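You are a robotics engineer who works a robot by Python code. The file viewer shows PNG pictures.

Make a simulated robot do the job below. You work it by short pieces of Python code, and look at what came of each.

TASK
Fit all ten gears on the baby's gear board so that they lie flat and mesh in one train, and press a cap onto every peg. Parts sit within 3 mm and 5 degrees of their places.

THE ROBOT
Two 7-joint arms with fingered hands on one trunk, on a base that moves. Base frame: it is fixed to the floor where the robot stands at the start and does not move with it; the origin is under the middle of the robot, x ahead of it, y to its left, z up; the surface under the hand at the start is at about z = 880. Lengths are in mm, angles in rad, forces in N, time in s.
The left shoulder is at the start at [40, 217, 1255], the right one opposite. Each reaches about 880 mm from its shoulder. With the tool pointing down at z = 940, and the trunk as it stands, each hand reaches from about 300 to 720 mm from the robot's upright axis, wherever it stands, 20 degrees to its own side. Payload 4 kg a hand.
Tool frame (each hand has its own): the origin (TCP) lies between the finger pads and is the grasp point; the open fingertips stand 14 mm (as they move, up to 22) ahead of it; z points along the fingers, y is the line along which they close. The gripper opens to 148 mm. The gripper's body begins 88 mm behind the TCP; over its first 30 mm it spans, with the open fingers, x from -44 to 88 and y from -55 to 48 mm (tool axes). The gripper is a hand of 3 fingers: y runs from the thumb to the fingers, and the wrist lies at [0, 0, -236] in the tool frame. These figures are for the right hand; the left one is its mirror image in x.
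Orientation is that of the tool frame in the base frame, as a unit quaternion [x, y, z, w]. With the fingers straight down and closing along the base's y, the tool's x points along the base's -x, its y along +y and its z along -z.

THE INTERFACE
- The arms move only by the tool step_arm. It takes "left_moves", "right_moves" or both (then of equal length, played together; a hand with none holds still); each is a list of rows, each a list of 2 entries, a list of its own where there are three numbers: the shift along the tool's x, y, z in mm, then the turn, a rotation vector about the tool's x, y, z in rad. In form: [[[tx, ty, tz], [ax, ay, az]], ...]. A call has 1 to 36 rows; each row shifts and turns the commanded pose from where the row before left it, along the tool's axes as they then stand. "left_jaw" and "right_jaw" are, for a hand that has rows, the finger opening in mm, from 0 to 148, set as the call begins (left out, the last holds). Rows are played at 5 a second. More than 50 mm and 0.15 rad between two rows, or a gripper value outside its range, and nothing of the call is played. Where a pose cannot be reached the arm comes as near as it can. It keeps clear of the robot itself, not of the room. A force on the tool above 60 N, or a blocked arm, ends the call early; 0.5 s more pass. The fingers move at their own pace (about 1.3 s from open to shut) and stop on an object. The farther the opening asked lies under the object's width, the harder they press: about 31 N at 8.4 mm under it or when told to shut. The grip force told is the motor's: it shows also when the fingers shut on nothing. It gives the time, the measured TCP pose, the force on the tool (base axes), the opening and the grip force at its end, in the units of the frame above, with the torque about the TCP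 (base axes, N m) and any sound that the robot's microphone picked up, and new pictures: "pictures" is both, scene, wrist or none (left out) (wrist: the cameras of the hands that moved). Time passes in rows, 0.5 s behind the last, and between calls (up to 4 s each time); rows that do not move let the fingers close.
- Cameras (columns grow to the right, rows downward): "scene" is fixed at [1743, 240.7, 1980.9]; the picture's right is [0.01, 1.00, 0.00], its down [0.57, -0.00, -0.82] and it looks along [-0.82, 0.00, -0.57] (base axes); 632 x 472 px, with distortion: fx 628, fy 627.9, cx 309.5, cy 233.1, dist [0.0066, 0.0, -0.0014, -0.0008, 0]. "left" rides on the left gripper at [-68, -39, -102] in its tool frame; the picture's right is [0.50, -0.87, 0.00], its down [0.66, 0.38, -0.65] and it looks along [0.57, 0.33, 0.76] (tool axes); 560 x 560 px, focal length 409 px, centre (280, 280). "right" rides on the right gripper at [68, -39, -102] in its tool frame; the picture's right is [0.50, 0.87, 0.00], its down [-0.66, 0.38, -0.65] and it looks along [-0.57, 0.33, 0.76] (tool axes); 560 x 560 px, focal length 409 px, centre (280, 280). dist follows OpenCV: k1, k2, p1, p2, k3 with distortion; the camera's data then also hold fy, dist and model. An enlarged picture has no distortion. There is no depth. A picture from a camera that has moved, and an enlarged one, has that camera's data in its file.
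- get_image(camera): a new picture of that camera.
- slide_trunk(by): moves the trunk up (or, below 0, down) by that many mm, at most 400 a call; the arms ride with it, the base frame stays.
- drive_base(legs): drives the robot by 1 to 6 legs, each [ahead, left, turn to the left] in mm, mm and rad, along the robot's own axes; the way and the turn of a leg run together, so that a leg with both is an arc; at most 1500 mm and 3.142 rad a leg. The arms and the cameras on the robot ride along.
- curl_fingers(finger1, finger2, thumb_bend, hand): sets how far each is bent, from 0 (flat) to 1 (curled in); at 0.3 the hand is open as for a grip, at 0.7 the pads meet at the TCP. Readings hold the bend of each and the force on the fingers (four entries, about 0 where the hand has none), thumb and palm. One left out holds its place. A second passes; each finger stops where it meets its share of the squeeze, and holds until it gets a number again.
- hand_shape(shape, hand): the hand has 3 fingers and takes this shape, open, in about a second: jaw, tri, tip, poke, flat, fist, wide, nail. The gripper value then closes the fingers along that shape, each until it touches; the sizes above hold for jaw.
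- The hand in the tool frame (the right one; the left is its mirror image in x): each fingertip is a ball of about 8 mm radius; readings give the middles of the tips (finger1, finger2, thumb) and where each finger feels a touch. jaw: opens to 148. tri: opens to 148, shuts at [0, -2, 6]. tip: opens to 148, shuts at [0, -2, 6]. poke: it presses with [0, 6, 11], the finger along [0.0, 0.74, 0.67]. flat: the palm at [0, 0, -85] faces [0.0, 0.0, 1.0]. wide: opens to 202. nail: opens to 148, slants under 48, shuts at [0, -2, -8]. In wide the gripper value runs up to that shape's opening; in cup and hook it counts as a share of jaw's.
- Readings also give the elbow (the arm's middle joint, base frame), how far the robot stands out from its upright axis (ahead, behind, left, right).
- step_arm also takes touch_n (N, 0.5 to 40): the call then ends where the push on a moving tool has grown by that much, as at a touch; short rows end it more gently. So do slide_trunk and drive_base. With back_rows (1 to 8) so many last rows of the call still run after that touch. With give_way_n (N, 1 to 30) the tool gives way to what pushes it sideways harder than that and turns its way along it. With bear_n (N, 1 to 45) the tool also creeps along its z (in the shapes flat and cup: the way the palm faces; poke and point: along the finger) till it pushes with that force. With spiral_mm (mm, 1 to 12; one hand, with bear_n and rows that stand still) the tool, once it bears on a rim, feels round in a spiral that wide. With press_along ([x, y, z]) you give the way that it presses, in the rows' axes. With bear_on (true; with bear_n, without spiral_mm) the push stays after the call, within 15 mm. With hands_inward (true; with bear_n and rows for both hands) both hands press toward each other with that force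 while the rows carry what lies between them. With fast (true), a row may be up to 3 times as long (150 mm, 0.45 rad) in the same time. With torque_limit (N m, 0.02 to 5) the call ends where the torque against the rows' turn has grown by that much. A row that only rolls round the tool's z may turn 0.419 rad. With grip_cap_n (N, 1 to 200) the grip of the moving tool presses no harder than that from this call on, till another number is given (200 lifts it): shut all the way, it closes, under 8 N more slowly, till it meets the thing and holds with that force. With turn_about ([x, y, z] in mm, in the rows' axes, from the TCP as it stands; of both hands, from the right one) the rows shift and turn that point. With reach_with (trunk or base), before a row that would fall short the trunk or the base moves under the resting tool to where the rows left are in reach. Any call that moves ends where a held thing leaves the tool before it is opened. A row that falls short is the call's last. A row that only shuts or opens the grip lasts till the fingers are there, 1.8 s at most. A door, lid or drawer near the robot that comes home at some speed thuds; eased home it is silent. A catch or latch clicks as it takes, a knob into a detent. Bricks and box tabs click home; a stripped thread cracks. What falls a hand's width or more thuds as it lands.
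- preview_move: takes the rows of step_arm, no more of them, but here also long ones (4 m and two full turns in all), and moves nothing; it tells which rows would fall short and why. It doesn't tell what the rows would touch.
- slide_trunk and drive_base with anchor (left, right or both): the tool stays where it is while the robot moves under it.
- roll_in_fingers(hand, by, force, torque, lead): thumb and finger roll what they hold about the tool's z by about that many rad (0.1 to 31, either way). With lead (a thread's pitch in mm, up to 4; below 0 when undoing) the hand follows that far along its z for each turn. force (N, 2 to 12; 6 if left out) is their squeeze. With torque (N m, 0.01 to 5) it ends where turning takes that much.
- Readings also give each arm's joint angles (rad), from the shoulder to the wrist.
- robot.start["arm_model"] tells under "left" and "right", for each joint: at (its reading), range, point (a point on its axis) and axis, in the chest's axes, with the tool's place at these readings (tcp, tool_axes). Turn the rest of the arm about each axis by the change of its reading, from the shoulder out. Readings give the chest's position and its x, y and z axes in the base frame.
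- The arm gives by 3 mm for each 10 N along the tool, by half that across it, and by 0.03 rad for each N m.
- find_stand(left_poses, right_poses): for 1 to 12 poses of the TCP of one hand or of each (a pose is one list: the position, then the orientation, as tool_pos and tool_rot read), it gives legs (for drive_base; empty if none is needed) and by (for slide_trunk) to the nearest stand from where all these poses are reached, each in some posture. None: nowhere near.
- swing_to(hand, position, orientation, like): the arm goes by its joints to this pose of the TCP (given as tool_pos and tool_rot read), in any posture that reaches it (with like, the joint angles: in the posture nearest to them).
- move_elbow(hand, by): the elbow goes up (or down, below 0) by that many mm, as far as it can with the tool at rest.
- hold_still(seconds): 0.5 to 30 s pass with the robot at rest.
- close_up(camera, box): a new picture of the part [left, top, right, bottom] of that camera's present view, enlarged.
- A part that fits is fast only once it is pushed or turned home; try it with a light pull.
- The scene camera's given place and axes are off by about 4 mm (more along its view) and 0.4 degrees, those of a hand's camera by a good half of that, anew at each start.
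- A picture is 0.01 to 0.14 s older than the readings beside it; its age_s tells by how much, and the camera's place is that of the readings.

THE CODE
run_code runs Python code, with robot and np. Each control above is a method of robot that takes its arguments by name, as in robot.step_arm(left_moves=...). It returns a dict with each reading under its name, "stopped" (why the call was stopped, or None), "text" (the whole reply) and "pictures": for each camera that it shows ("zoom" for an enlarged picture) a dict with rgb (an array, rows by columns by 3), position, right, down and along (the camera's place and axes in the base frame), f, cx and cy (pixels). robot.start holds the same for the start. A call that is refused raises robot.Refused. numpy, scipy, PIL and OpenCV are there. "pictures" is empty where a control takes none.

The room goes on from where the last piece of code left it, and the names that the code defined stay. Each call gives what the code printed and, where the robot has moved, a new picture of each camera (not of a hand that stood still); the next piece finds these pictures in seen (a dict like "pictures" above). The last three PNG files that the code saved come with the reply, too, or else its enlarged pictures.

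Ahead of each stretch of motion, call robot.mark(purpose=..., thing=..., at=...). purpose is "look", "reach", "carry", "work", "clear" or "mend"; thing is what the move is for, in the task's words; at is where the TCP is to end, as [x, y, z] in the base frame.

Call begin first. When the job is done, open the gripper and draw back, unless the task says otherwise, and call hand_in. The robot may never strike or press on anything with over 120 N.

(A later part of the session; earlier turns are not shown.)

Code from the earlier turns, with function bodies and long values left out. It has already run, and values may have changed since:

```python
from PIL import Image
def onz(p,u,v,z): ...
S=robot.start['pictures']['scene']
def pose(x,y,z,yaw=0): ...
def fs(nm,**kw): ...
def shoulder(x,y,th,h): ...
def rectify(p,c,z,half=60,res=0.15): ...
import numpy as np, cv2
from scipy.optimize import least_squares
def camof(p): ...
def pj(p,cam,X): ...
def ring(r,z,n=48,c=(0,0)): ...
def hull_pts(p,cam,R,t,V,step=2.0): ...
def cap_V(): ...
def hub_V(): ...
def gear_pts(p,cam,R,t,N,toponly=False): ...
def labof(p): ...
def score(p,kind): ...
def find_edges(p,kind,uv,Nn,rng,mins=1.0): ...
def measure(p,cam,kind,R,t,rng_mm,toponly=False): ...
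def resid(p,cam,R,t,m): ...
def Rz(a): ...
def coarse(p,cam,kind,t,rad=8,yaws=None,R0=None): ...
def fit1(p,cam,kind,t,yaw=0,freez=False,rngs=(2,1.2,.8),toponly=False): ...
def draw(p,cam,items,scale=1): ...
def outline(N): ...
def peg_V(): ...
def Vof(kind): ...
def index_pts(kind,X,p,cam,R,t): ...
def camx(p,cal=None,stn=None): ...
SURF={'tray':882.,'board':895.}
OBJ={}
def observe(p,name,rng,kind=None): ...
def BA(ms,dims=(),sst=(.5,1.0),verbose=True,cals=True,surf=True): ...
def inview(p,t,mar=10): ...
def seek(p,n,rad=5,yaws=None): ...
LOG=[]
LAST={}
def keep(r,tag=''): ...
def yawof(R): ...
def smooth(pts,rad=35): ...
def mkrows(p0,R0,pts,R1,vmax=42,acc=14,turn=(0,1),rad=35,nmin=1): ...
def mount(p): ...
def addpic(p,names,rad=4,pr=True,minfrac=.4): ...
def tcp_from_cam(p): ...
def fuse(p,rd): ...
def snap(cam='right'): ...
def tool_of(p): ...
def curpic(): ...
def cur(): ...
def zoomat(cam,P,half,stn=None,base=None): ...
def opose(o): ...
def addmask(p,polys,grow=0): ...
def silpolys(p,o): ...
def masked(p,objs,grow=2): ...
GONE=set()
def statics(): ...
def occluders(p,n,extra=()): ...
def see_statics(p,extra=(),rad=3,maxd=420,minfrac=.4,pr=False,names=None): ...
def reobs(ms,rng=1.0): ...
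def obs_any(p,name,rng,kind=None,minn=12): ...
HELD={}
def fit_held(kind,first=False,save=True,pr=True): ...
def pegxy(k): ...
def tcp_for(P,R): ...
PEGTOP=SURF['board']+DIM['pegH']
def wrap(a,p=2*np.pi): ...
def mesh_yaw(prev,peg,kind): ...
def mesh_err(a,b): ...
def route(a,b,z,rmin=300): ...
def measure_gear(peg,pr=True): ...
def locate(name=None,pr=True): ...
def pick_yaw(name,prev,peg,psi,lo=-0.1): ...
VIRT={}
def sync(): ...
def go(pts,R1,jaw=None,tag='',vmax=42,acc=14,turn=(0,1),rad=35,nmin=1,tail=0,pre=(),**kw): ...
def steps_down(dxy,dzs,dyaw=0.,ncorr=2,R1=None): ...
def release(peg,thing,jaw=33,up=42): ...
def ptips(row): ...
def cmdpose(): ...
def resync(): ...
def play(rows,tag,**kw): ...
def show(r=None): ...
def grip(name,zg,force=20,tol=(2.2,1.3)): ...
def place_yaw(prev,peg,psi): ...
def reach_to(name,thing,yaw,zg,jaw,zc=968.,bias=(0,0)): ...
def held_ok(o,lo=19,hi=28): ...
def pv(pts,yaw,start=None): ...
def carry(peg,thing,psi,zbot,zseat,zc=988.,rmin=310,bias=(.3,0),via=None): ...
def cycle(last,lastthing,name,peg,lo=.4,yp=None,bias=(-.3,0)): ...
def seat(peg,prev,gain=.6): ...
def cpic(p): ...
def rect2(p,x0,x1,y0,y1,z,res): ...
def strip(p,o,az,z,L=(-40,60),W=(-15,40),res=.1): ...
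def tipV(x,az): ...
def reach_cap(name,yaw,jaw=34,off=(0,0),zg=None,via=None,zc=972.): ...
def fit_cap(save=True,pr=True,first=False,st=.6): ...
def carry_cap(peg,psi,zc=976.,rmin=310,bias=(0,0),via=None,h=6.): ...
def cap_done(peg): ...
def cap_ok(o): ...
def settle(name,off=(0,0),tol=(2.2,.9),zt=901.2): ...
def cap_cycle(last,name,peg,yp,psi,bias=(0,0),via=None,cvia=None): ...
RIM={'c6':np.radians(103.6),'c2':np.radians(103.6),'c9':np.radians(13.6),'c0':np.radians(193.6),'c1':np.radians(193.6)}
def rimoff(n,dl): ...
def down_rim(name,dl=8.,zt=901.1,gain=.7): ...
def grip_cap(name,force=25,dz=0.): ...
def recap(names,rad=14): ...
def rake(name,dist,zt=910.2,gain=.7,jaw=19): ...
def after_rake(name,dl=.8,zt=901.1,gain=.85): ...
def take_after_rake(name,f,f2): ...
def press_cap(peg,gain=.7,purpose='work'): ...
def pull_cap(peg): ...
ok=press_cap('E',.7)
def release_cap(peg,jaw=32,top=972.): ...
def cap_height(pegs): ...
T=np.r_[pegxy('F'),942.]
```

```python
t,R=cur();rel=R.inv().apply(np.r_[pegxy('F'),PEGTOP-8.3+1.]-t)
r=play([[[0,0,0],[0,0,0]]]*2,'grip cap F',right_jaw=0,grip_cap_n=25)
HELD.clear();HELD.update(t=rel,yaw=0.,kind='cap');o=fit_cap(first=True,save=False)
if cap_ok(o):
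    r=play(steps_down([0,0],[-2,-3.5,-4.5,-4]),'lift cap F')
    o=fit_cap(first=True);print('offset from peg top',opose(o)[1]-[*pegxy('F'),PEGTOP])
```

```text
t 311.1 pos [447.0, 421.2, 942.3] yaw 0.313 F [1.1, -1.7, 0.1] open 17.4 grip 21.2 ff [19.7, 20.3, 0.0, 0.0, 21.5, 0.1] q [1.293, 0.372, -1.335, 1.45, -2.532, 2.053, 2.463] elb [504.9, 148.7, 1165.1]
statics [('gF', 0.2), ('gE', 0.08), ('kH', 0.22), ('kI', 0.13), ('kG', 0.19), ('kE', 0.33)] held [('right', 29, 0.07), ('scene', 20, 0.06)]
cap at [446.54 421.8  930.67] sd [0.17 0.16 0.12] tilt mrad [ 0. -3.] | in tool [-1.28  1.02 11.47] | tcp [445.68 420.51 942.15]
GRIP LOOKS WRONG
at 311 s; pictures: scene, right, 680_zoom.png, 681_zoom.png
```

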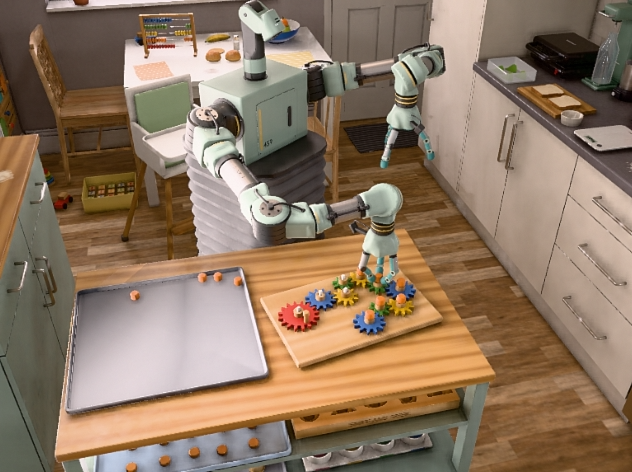

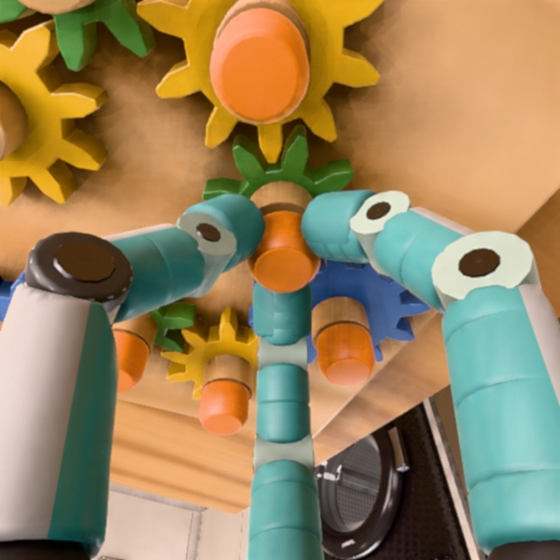

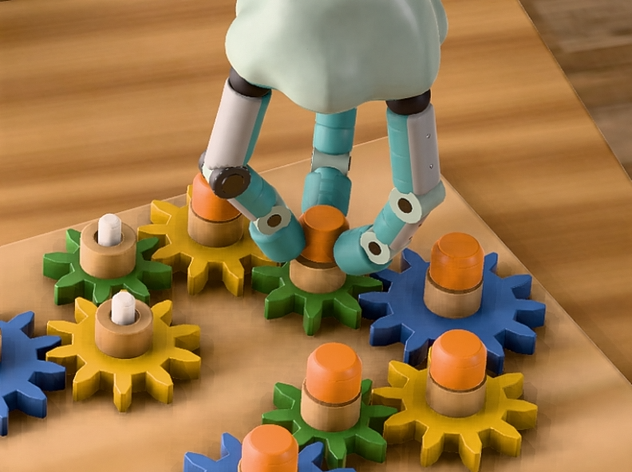

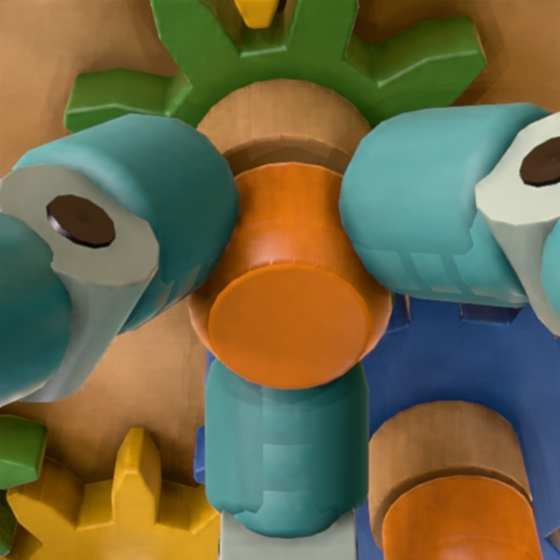

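```python
def cap_ok(o):
    ok=15<LAST['right_opening']<26 and min(LAST['right_finger forces'][i] for i in (0,1,4))>8 and 10<HELD['t'][2]<15.5 and all(m['med']<.25 for m in HELD['ms'] if m['name']==HELD['name'])
    if not ok: print('GRIP LOOKS WRONG')
    return ok
def pull_cap(peg):
    F=LAST['right_contact_force'][2];up=F/1.62+2.4
    r=play(steps_down([0,0],[-(up-3.2)/2]*2+[-2.,-1.2,0]),'pull cap '+peg)
    o=fit_cap(pr=False);dep=opose(o)[1]-[*pegxy(peg),PEGTOP];print('up',round(up,1),'after pull',dep,'force',LAST['right_contact_force'])
    if dep[2]<-9.1 and 'pop' not in r['text'] and LAST['right_contact_force'][2]<-1.2: cap_done(peg);GONE.discard('k'+peg);return True
    return False
r=play(steps_down([0,0],[-2,-3.5,-4.5,-4]),'lift cap F')
o=fit_cap(first=True,save=False);off=opose(o)[1]-[*pegxy('F'),PEGTOP];print('offset from peg top',off)
if cap_ok(o) and off[2]>1.5 and np.linalg.norm(off[:2])<2.5:
    ok=press_cap('F',.4,'mend');print(ok)
```

```text
t 312.4 pos [445.9, 421.4, 956.5] yaw 0.315 F [-0.4, -0.4, 0.3] open 17.4 grip 20.7 ff [20.6, 20.8, 0.1, 0.0, 20.9, 0.1] q [1.319, 0.377, -1.333, 1.463, -2.522, 2.075, 2.461] elb [503.1, 146.5, 1172.8]
statics [('gF', 0.2), ('gE', 0.1), ('kH', 0.21), ('kG', 0.18), ('kE', 0.39)] held [('right', 26, 0.04), ('scene', 21, 0.07)]
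cap at [446.01 422.07 945.33] sd [0.17 0.16 0.12] tilt mrad [ 1. -1.] | in tool [-1.22  1.18 11.4 ] | tcp [445.24 420.62 956.74]
offset from peg top [-0.59  0.84  6.79]
correct [ 0.23 -0.33] height 6.8 rest 18.6
t 315.5 pos [447.4, 420.5, 939.6] yaw 0.311 F [-0.8, -4.3, 16.3] open 18.0 grip 25.2 ff [25.6, 25.5, 0.0, 0.1, 28.8, 0.0] q [1.285, 0.37, -1.335, 1.44, -2.534, 2.037, 2.463] elb [503.9, 143.2, 1157.3]
    ['heard: snap']
statics [('gH', 0.11), ('gF', 0.19), ('gE', 0.1), ('kH', 0.21), ('kI', 0.18), ('kG', 0.2), ('kE', 0.31)] held [('right', 31, 0.06), ('scene', 21, 0.08)]
cap at [446.57 421.35 928.77] sd [0.17 0.16 0.11] tilt mrad [ 2. -6.] | in tool [-0.98  0.73  9.67] | tcp [445.87 420.35 938.44]
offset from peg top [-0.02  0.12 -9.77] snap True
t 316.5 pos [447.2, 419.4, 940.1] yaw 0.311 F [-1.0, -1.9, -3.5] open 17.7 grip 24.9 ff [24.0, 24.9, 0.0, 0.0, 25.4, 0.1] q [1.29, 0.374, -1.337, 1.452, -2.532, 2.046, 2.468] elb [505.9, 146.3, 1163.9]
up 12.5 after pull [ 0.01  0.09 -9.73] force [-1.0, -1.9, -3.5]
True
at 317 s; pictures: scene, held.png
```

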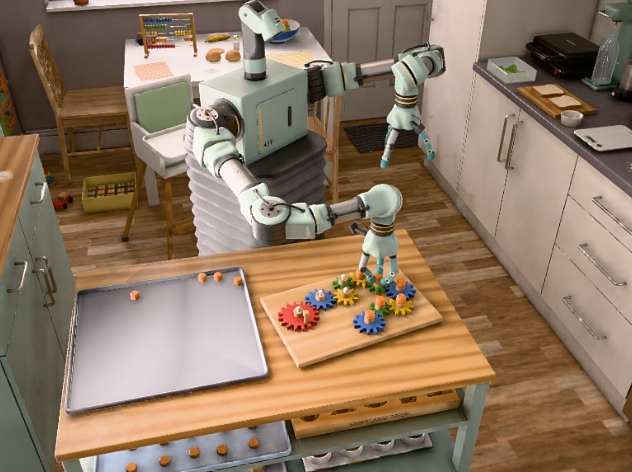

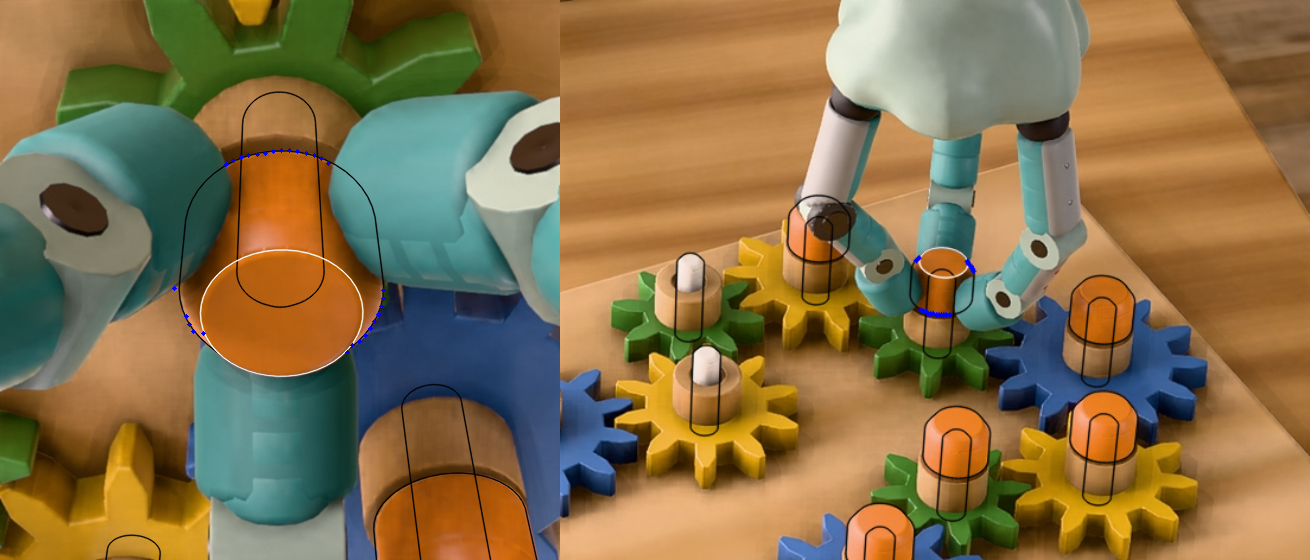

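```python
release_cap('F')
pl=robot.get_image(camera='left')['pictures']['left']
print('left cam',pl['position'])
for n,(u,v) in {'high chair foot 1':(305,315),'high chair leg 2':(434,296),'chair foot a':(203,333),'chair foot b':(285,336)}.items(): print(n,onz(pl,u,v,0).round())
for u,v in [(316,100),(330,165),(365,200),(392,207)]: print('base rim',[np.linalg.norm(onz(pl,u,v,z)[:2]-[15.4,67.4]).round() for z in (100,200,300)])
for u,v in [(125,240),(168,257)]: print('scene: high chair feet',onz(S,u,v,0).round())
Image.fromarray(pl['rgb']).save('a.png')
cap_height('JHIGFE')
print(robot.find_stand(right_poses=[pose(388,-58,901,-.3),pose(384,-15,901,-.3),pose(404,42,901,.24),pose(462,-227,901,0),pose(490,332,941,1.1),pose(563,211,941,1.),pose(436,328,941,.5)])['text'])
```

```text
t 319.2 pos [448.2, 420.1, 973.0] yaw 0.315 F [-0.2, 0.0, 0.3] open 32.3 grip 0.1 ff [0.0, 0.0, 0.0, 0.1, 0.0, 0.1] q [1.349, 0.382, -1.335, 1.471, -2.506, 2.094, 2.456] elb [511.1, 147.8, 1181.0]
left cam [ 213.1  528.4 1246.2]
high chair foot 1 [-959.   -3.    0.]
high chair leg 2 [-677. -472.    0.]
chair foot a [-1220.   391.     0.]
chair foot b [-1117.    32.     0.]
base rim [np.float64(269.0), np.float64(278.0), np.float64(290.0)]
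base rim [np.float64(295.0), np.float64(276.0), np.float64(265.0)]
base rim [np.float64(333.0), np.float64(288.0), np.float64(249.0)]
base rim [np.float64(345.0), np.float64(288.0), np.float64(236.0)]
scene: high chair feet [-1041.  -748.     0.]
scene: high chair feet [-887. -486.    0.]
cap depth on peg {'J': (-9.72, -0.05, 71), 'H': (-9.69, -0.07, 82), 'I': (-9.62, -0.13, 80), 'G': (-9.59, 0.14, 80), 'F': (-9.6, -0.2, 78), 'E': (-9.57, -0.11, 53)}
legs: [[0.0, 150.0, 0.0]]
by: 0.0
at 319 s; pictures: scene, right, a.png
```

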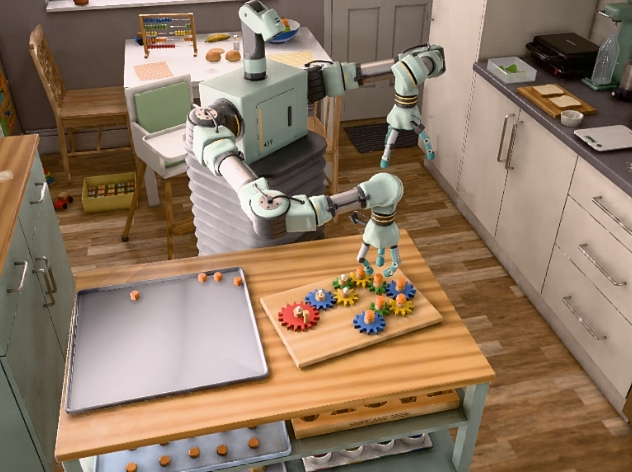

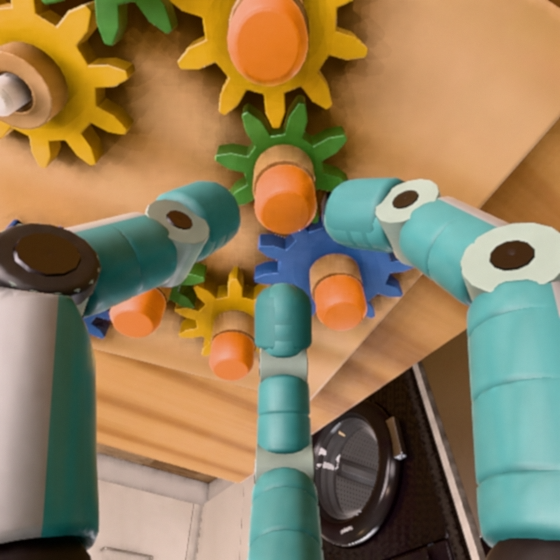

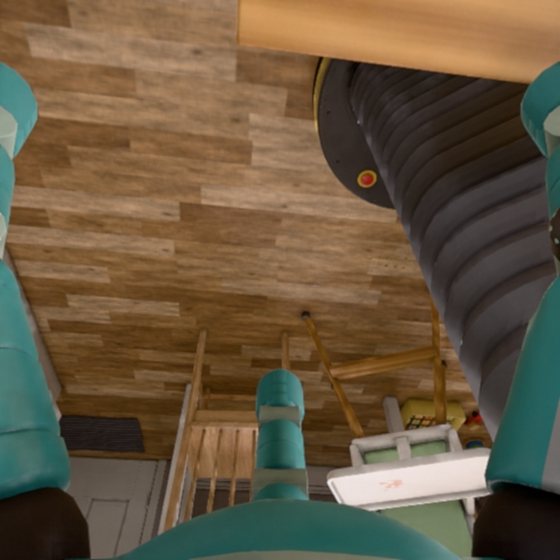

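```python
o=OBJ['c3'];robot.mark(purpose='reach',thing='cap',at=[float(o['x']),float(o['y']),901.])
th=LAST['robot x, y, heading'][2];d=np.array([-100.,-8.]);a_=d@[np.cos(th),np.sin(th)];l_=d@[-np.sin(th),np.cos(th)]
r=keep(robot.drive_base(legs=[[float(a_),float(l_),0.]]),'step back');show();print(r['robot x, y, heading'],r['stopped'])
x,y,th=r['robot x, y, heading'];SH=shoulder(x,y,th,0)[:2];print(SH)
resync();locate();print(VIRT['p'])
recap(['c0','c1','c2','c3'],3)
r=reach_cap('c3',np.radians(25))
```

```text
t 321.2 pos [347.8, 411.3, 971.2] yaw 0.311 F [0.5, 0.8, 0.2] open 32.3 grip 0.1 ff [0.0, 0.0, 0.0, 0.0, 0.0, 0.0] q [1.349, 0.384, -1.335, 1.473, -2.506, 2.096, 2.456] elb [408.1, 139.1, 1181.6]
[-83.7, 57.2, 0.865] None
[108.05 -52.35]
seen [('gG', 0.21), ('gE', 0.14), ('kH', 0.27), ('kG', 0.21), ('kF', 0.12)] tcp [346.15 410.8  971.13] stn [-1.03 -0.89  0.82  0.03 -0.49  0.4 ]
[345.64 410.84 972.12]
c0 moved [-0.  0.] now [387.6 -57.9] rms 0.16 82 82
c1 moved [-0.  0.] now [384.3 -15.1] rms 0.2 80 82
c2 moved [-0.  0.] now [404.1  42.3] rms 0.12 81 81
c3 moved [0. 0.] now [ 461.8 -227.1] rms 0.19 83 85
t 326.3 pos [463.0, -226.7, 902.7] yaw 0.433 F [0.6, 1.0, 0.1] open 34.1 grip 0.0 ff [0.0, 0.0, 0.0, 0.0, 0.0, 0.0] q [1.007, 2.011, -1.707, 1.958, -1.859, 1.026, 1.658] elb [288.2, -360.3, 1316.6]
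seen [('c3', 0.13)] tcp [ 462.77 -225.9   901.31] stn [ 0.43  0.94 -0.54  0.36 -0.13  0.07]
   part - tcp [-0.96 -1.23]
   actual-cmd [ 0.96  1.23 -0.29]
at 326 s; pictures: scene, right, left, 722_zoom.png, 723_zoom.png, 724_zoom.png
```

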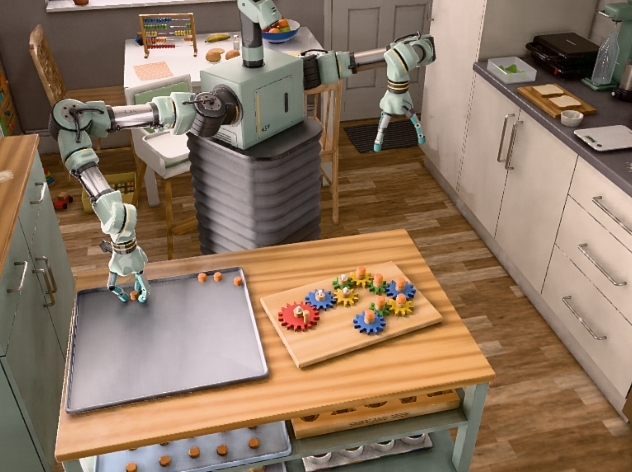

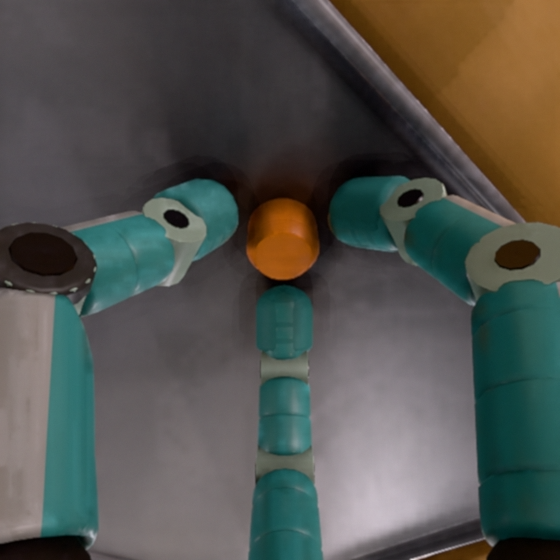

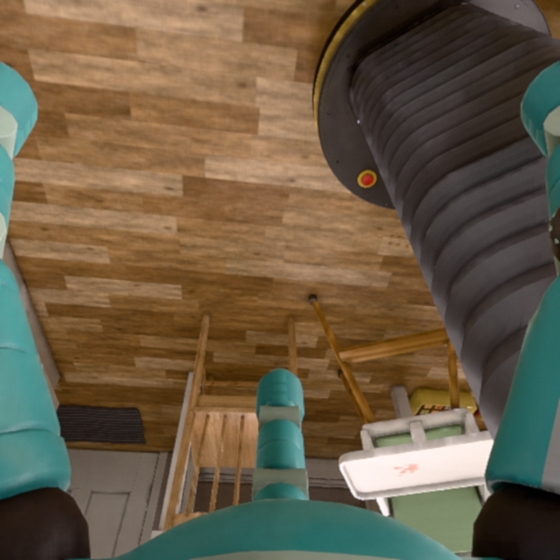

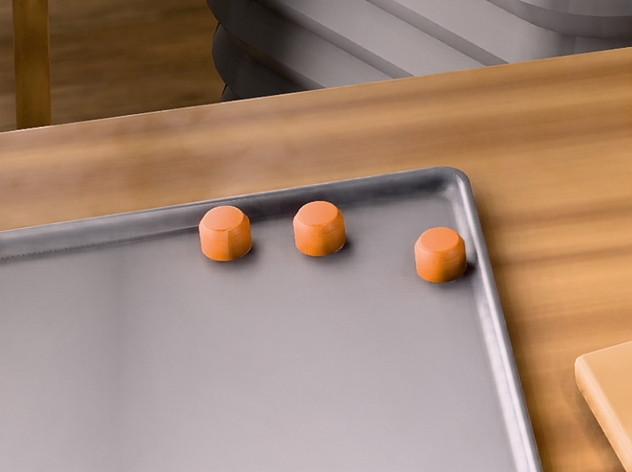

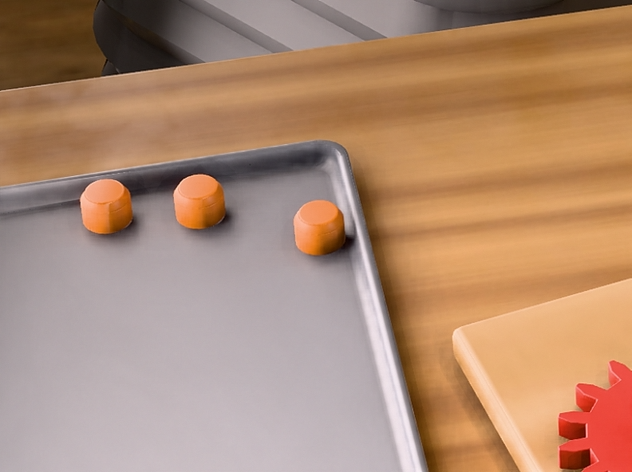

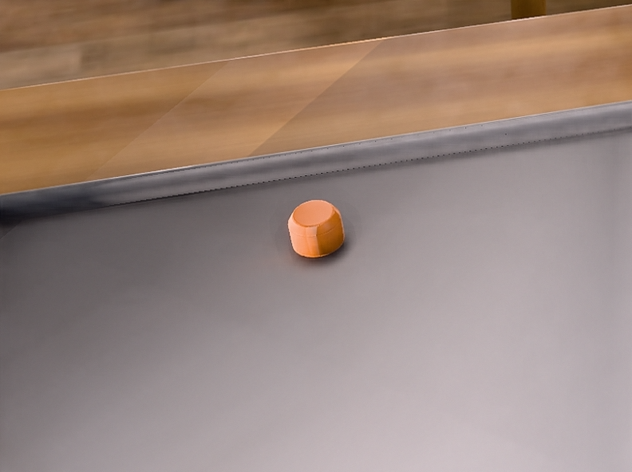

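```python
o=grip_cap('c3')
if cap_ok(o): o=carry_cap('D',np.radians(38),h=7.,bias=(.4,0))
```

```text
t 327.7 pos [463.0, -226.6, 902.6] yaw 0.433 F [-0.1, 0.3, -0.4] open 18.6 grip 25.0 ff [23.3, 22.7, 0.0, 0.0, 22.7, 0.0] q [1.007, 2.011, -1.707, 1.958, -1.859, 1.028, 1.658] elb [288.2, -360.3, 1316.6]
   tips [[14.0, 8.2, 5.2], [-15.2, 9.2, 4.5], [-0.2, -13.8, 5.5]] [[10.8, 5.5, 5.4], [-10.7, 6.8, 5.3], [0.5, -8.9, 5.2]]
   before [ 1.35 -0.77 13.11]
statics [] held [('right', 28, 0.06), ('scene', 18, 0.06)]
cap at [ 462.11 -223.6   888.24] sd [0.57 0.28 0.47] tilt mrad [0. 7.] | in tool [-0.83  2.43 13.31] | tcp [ 462.43 -226.19  901.54]
t 332.6 pos [435.1, 327.2, 958.5] yaw 0.666 F [-0.6, 0.0, -0.5] open 18.9 grip 17.3 ff [17.4, 17.7, 0.1, 0.0, 14.8, 0.0] q [1.255, 0.644, -1.234, 1.56, -2.552, 2.108, 1.902] elb [445.1, 44.2, 1167.5]
statics [('gI', 0.31), ('gD', 0.15), ('gB', 0.12), ('kH', 0.3), ('kI', 0.2), ('kG', 0.1), ('kF', 0.16), ('kE', 0.14)] held [('right', 34, 0.04), ('scene', 23, 0.04)]
cap at [434.57 329.17 945.62] sd [0.17 0.18 0.12] tilt mrad [-4. -9.] | in tool [-0.87  2.52 13.59] | tcp [435.43 326.63 959.21]
offset from peg top [-1.64  0.81  7.07] actual-cmd [-2.02  0.69  0.35]
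at 333 s; pictures: scene, right, held.png
```

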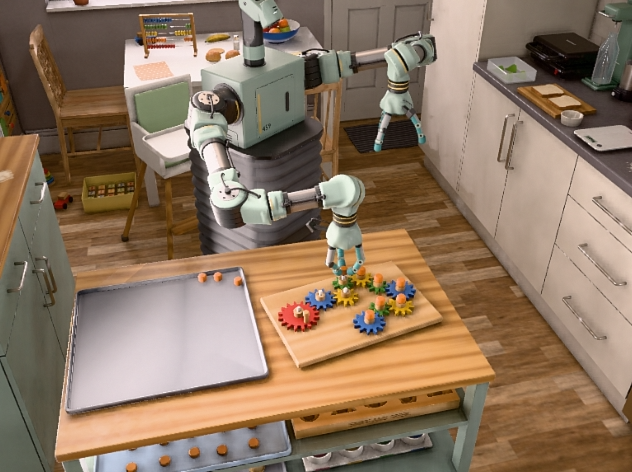

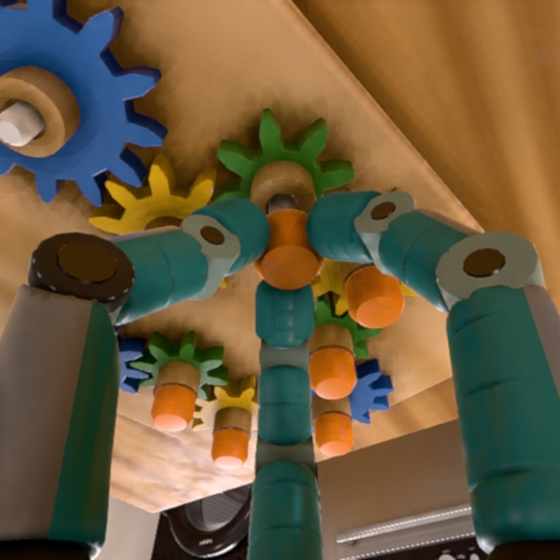

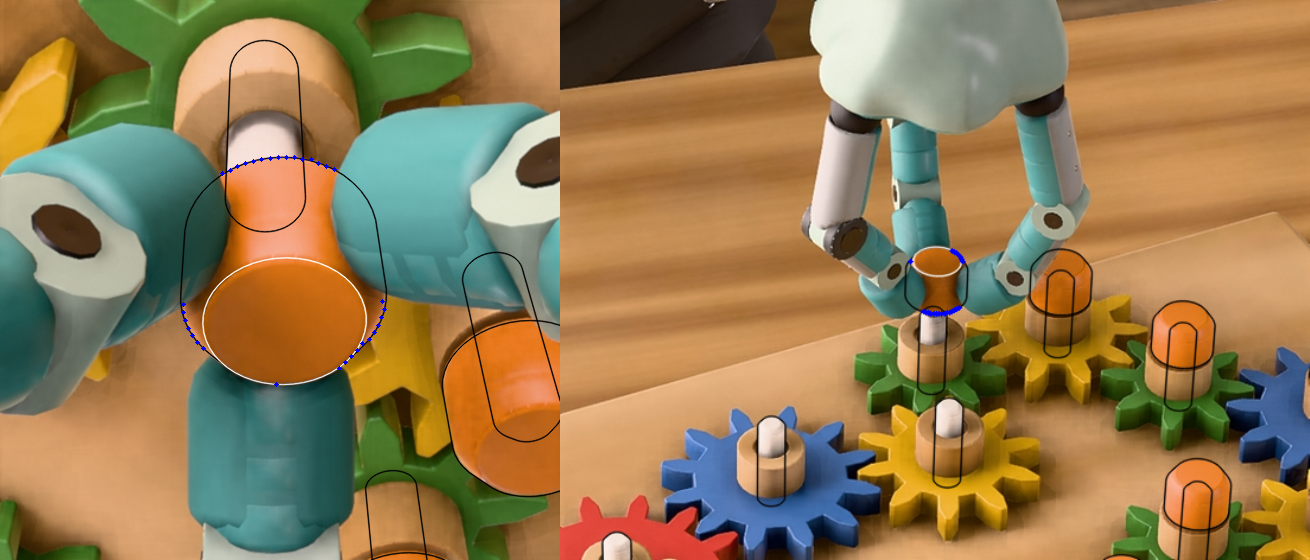

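```python
ok=press_cap('D',.6);print(ok)
```

```text
correct [ 0.98 -0.48] height 7.1 rest 19.0
t 335.8 pos [437.4, 326.5, 940.2] yaw 0.664 F [-1.7, -1.3, 18.8] open 19.9 grip 24.9 ff [27.4, 25.4, 0.0, 0.1, 25.5, 0.0] q [1.211, 0.641, -1.225, 1.538, -2.559, 2.058, 1.904] elb [440.3, 42.1, 1153.7]
    ['heard: snap']
statics [('gI', 0.25), ('gD', 0.11), ('gB', 0.15), ('kH', 0.19), ('kI', 0.44), ('kG', 0.25), ('kF', 0.18), ('kE', 0.12)] held [('right', 33, 0.08), ('scene', 19, 0.05)]
cap at [436.09 328.09 928.87] sd [0.18 0.19 0.13] tilt mrad [-4. -9.] | in tool [-0.64  2.64 11.34] | tcp [437.19 325.51 940.18]
offset from peg top [-0.12 -0.27 -9.68] snap True
t 336.9 pos [438.1, 326.0, 943.0] yaw 0.666 F [-2.6, 2.6, -5.3] open 19.8 grip 24.7 ff [22.9, 23.1, 0.0, 0.0, 20.0, 0.1] q [1.223, 0.644, -1.23, 1.55, -2.555, 2.072, 1.906] elb [444.2, 43.5, 1157.5]
up 14.0 after pull [-0.18 -0.33 -9.59] force [-2.6, 2.6, -5.3]
True
at 337 s; pictures: scene, right, held.png
```

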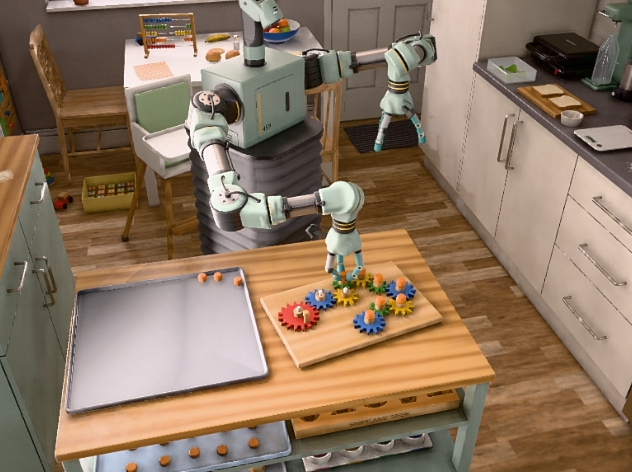

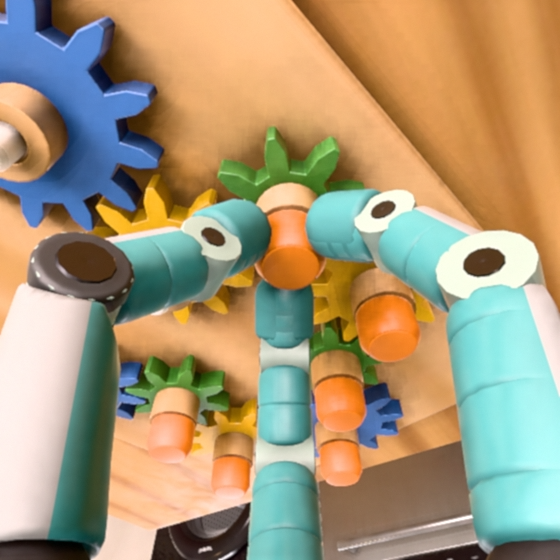

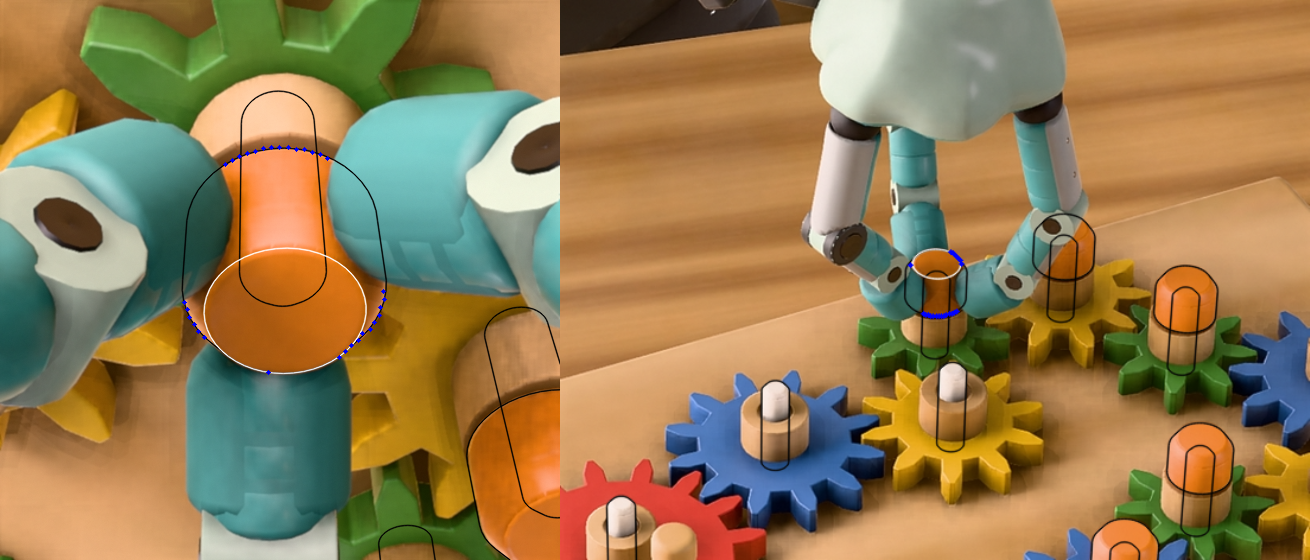

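```python
r=release_cap('D')
if 'pop' not in r['text']:
    o=OBJ['c0'];r=reach_cap('c0',np.radians(103.6),jaw=18,zg=920.,via=[[o['x']+2,o['y']+15,950.]])
    cap_height('D')
```

```text
t 340.2 pos [439.3, 326.1, 972.5] yaw 0.664 F [0.1, -0.1, 0.0] open 31.6 grip 0.0 ff [0.0, 0.1, 0.0, 0.0, 0.1, 0.0] q [1.285, 0.653, -1.241, 1.564, -2.536, 2.124, 1.892] elb [445.5, 43.7, 1178.7]
t 344.7 pos [388.3, -57.9, 920.4] yaw 1.806 F [-0.7, -0.1, 0.5] open 18.1 grip 0.0 ff [0.0, 0.0, 0.0, 0.0, 0.0, 0.0] q [0.941, 1.754, -1.456, 2.402, -2.276, 1.361, 0.967] elb [357.8, -310.1, 1280.5]
seen [('c0', 0.2), ('c1', 0.07)] tcp [388.33 -58.19 919.72] stn [-0.25  0.49 -0.78  0.18  0.02 -0.38]
   part - tcp [-0.73  0.26]
   actual-cmd [ 0.73 -0.26 -0.28]
cap depth on peg {'D': (-9.55, -0.18, 62)}
at 345 s; pictures: scene, right, 757_zoom.png
```

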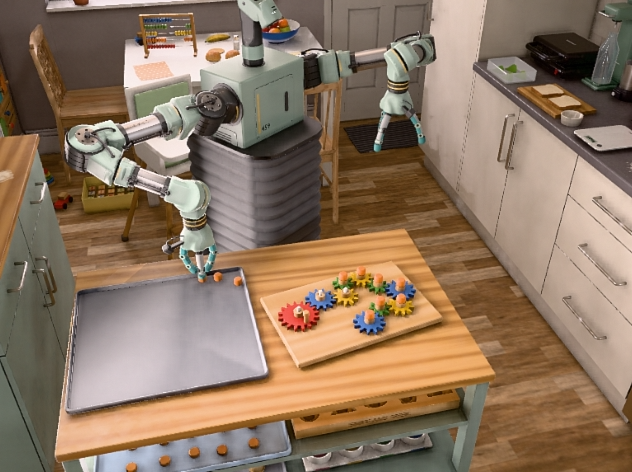

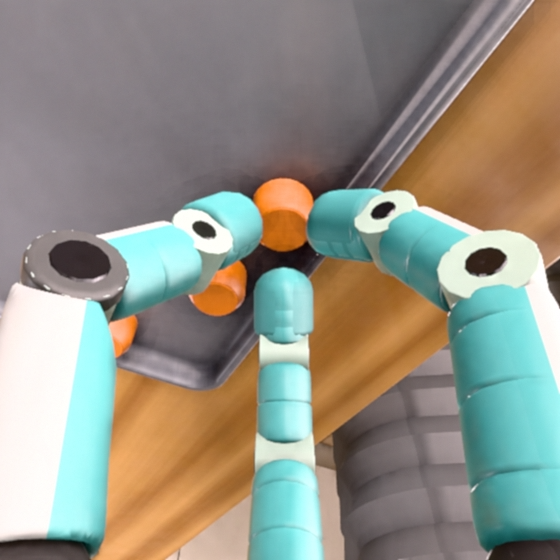

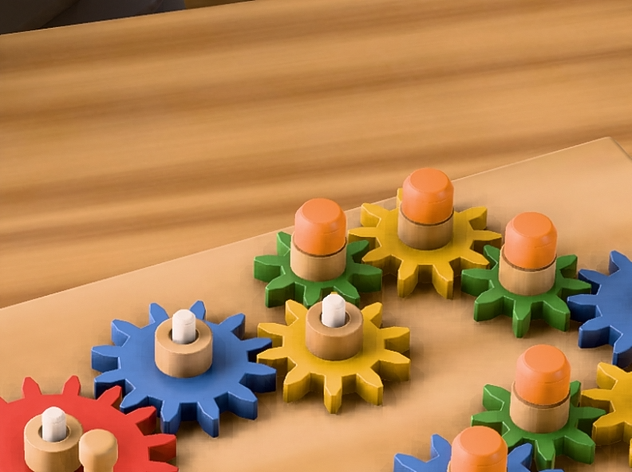

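```python
pp=curpic()
Image.fromarray(np.hstack([strip(pp,pegxy('c0'),np.radians(193.6),887,(10,110)),strip(pp,pegxy('c1'),np.radians(193.6),887,(-50,50))])).save('b.png')
RIM['c0']=np.radians(174.)
robot.mark(purpose='work',thing='cap',at=[*map(float,pegxy('c0')+rimoff('c0',14)),909.])
f,f2=rake('c0',14.,zt=909.3,gain=.5,jaw=18)
RIM['c0']=np.radians(193.6)
```

```text
cam offset -40.0 height 134.0
cam offset -33.0 height 134.0
t 347.1 pos [402.9, -58.5, 910.0] yaw 1.806 F [-0.7, 0.1, -0.5] open 18.1 grip 0.1 ff [0.0, 0.1, 0.0, 0.1, 0.0, 0.0] q [0.929, 1.735, -1.461, 2.339, -2.26, 1.33, 0.935] elb [366.2, -304.6, 1276.1]
tcp [402.32 -58.62 909.07] cap (scene) [391.77 -62.99 887.  ] 7 (hand) [399.5  -60.02 887.  ] 39 slid 12.051010819467457
at 347 s; pictures: scene, right, b.png, a.png
```

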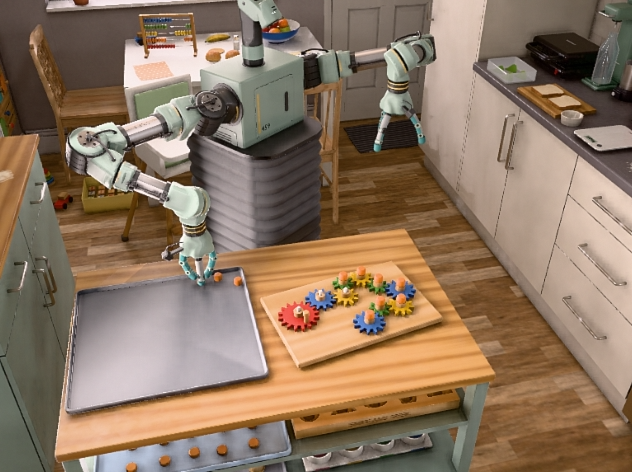

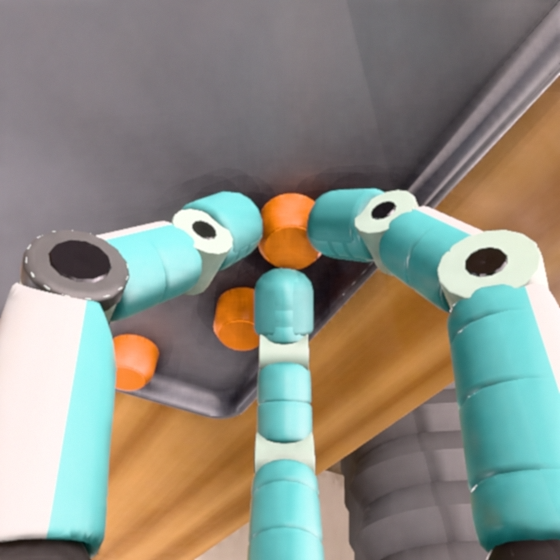

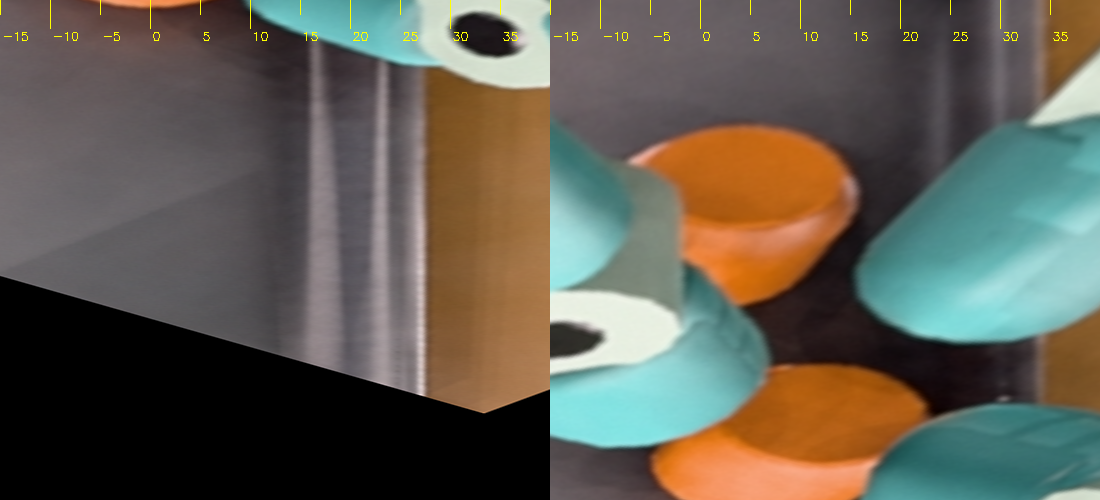

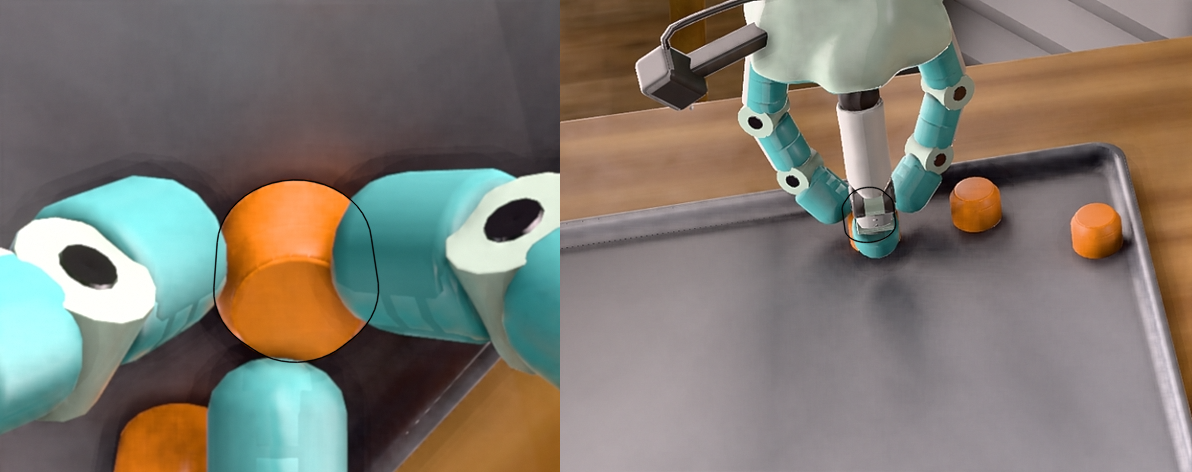

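```python
if take_after_rake('c0',f2,f2):
    o=carry_cap('C',np.radians(96),bias=(.4,0),h=7.,via=[[VIRT['p'][0],VIRT['p'][1],950.],[VIRT['p'][0]+25,VIRT['p'][1]+70,976.]])
```

```text
t 348.5 pos [401.7, -59.5, 903.2] yaw 1.806 F [-0.3, 0.5, 0.7] open 31.5 grip 0.1 ff [0.0, 0.0, 0.1, 0.0, 0.0, 0.0] q [0.915, 1.728, -1.482, 2.335, -2.279, 1.302, 0.96] elb [367.2, -304.0, 1275.3]
seen [('c0', 0.2), ('c1', 0.2), ('c2', 0.17)] tcp [401.06 -60.24 902.42] stn [-0.01 -0.81  0.23  0.09 -0.25 -1.91]
   part - tcp [-1.56  0.22]
NOT CENTRED
at 348 s; pictures: scene, right
```

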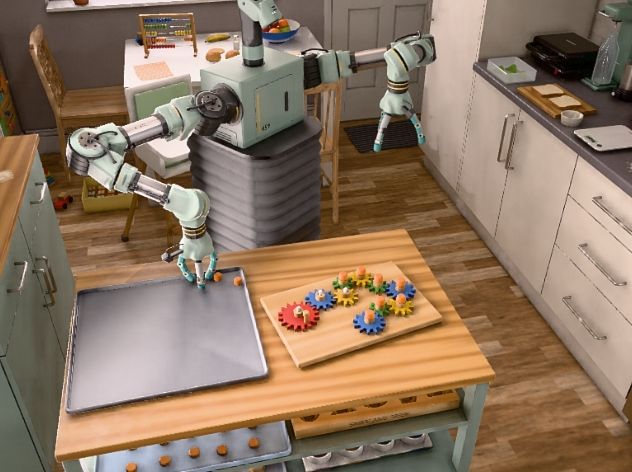

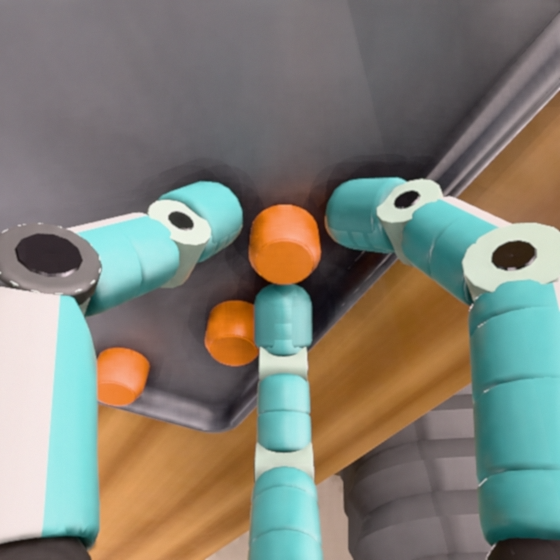

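```python
play(steps_down([-.7,0],[1.4],ncorr=1),'settle c0');locate('c0')
o=grip_cap('c0')
if cap_ok(o):
    o=carry_cap('C',np.radians(96),bias=(.4,0),h=7.,via=[[VIRT['p'][0],VIRT['p'][1],950.],[VIRT['p'][0]+25,VIRT['p'][1]+90,976.]])
```

```text
t 348.9 pos [399.8, -60.0, 901.0] yaw 1.806 F [-0.2, -0.2, 0.0] open 31.5 grip 0.0 ff [0.0, 0.0, 0.0, 0.1, 0.0, 0.0] q [0.913, 1.724, -1.485, 2.337, -2.283, 1.299, 0.965] elb [367.2, -304.0, 1275.3]
seen [('c0', 0.13), ('c1', 0.17), ('c2', 0.16)] tcp [400.24 -60.14 900.85] stn [-0.27  0.3   0.6   0.8  -0.03 -1.93]
   part - tcp [-0.74  0.11]
t 350.2 pos [399.7, -60.0, 900.6] yaw 1.806 F [-0.4, 0.4, 0.1] open 19.3 grip 17.7 ff [16.8, 16.4, 0.0, 0.0, 16.2, 0.0] q [0.911, 1.724, -1.485, 2.337, -2.285, 1.299, 0.967] elb [367.0, -303.8, 1272.9]
   tips [[13.9, 8.0, 5.0], [-15.4, 8.3, 4.6], [-0.1, -15.1, 5.1]] [[9.6, 5.8, 4.5], [-9.9, 6.1, 4.4], [-0.3, -10.1, 5.7]]
   before [-0.28  0.71 12.65]
statics [('c1', 0.17), ('c2', 0.2)] held [('right', 31, 0.04), ('scene', 10, 0.06)]
cap at [399.18 -60.28 888.69] sd [0.22 0.11 0.27] tilt mrad [-2. -5.] | in tool [ 0.3   1.07 11.47] | tcp [400.13 -59.75 900.15]
t 354.7 pos [490.1, 331.8, 957.7] yaw 1.681 F [-0.4, 0.0, -0.7] open 19.7 grip 24.0 ff [22.1, 21.4, 0.0, 0.0, 19.9, 0.0] q [1.337, 0.644, -1.332, 1.342, -2.428, 1.977, 0.773] elb [448.7, 50.6, 1185.1]
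statics [('gG', 0.12), ('gF', 0.27), ('gC', 0.08), ('gB', 0.11), ('kG', 0.16), ('kF', 0.18), ('kE', 0.15), ('kD', 0.14)] held [('right', 30, 0.04), ('scene', 9, 0.03)]
cap at [489.82 331.3  945.56] sd [0.21 0.11 0.28] tilt mrad [ 1. -1.] | in tool [-0.35  1.31 11.96] | tcp [491.16 331.08 957.52]
offset from peg top [-0.12 -0.46  7.02] actual-cmd [-0.2  -1.09  0.51]
at 355 s; pictures: scene, right, held.png
```

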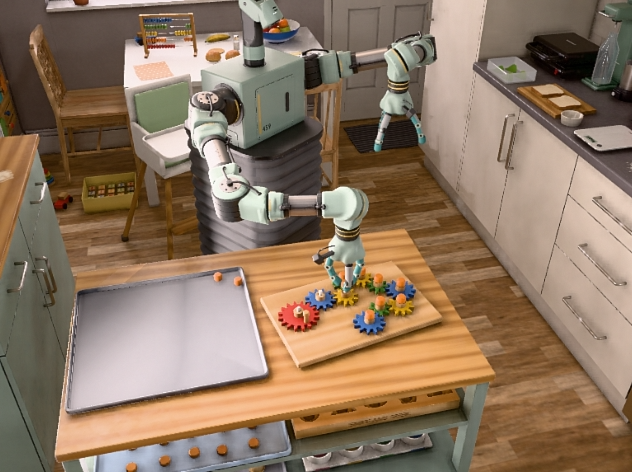

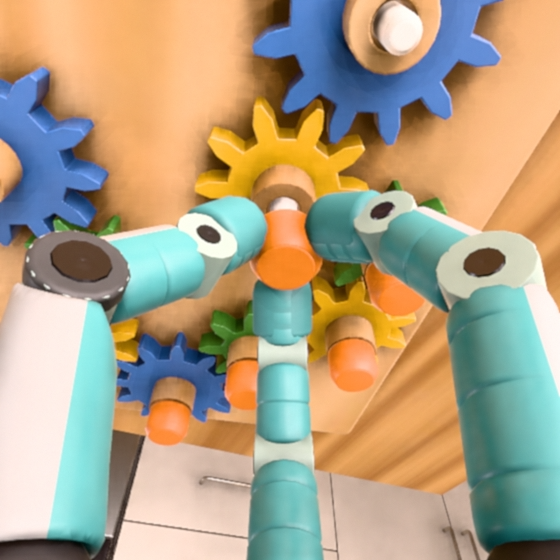

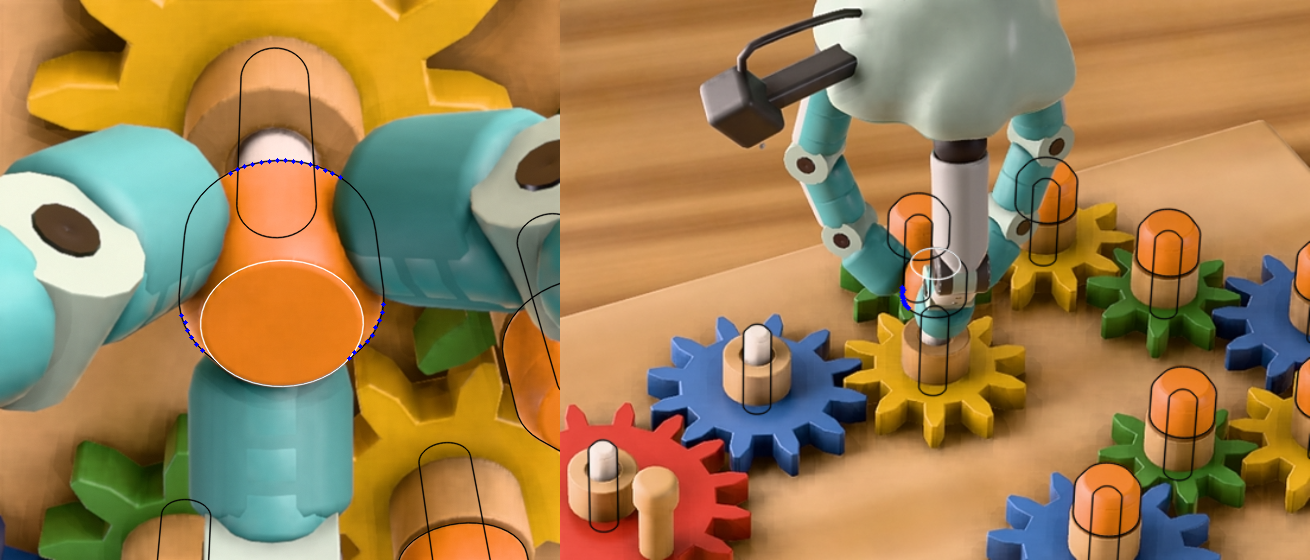

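```python
def pull_cap(peg):
    F=LAST['right_contact_force'][2];up=F/1.7+2.6
    r=play(steps_down([0,0],[-(up-3.2)/2]*2+[-2.,-1.2,0]),'pull cap '+peg)
    o=fit_cap(pr=False);dep=opose(o)[1]-[*pegxy(peg),PEGTOP];print('up',round(up,1),'after pull',dep,'force',LAST['right_contact_force'])
    if dep[2]<-9.0 and 'pop' not in r['text'] and LAST['right_contact_force'][2]<-1.2: cap_done(peg);GONE.discard('k'+peg);return True
    return False
ok=press_cap('C',.6);print(ok)
```

```text
correct [0.07 0.28] height 7.0 rest 18.8
t 357.6 pos [491.4, 331.3, 939.5] yaw 1.681 F [0.2, -3.2, 17.2] open 20.0 grip 25.3 ff [27.3, 24.4, 0.1, 0.0, 22.9, 0.0] q [1.3, 0.632, -1.325, 1.314, -2.431, 1.932, 0.78] elb [445.3, 50.6, 1178.2]
    ['heard: snap']
statics [('gG', 0.19), ('gF', 0.28), ('gC', 0.08), ('gB', 0.15), ('kG', 0.19), ('kF', 0.15), ('kE', 0.25), ('kD', 0.18)] held [('right', 33, 0.05), ('scene', 19, 0.16)]
cap at [490.01 331.84 928.87] sd [0.2  0.12 0.18] tilt mrad [-3.  2.] | in tool [-0.04  1.61 10.58] | tcp [491.6  331.9  939.46]
offset from peg top [ 0.08  0.08 -9.67] snap True
t 358.7 pos [492.8, 330.5, 941.5] yaw 1.684 F [-0.1, -0.1, -3.9] open 19.9 grip 25.2 ff [24.6, 23.6, 0.0, 0.0, 20.4, 0.1] q [1.309, 0.637, -1.332, 1.326, -2.429, 1.943, 0.782] elb [443.2, 52.7, 1181.1]
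up 12.7 after pull [ 0.21 -0.03 -9.43] force [-0.1, -0.1, -3.9]
True
at 359 s; pictures: scene, right, held.png
```

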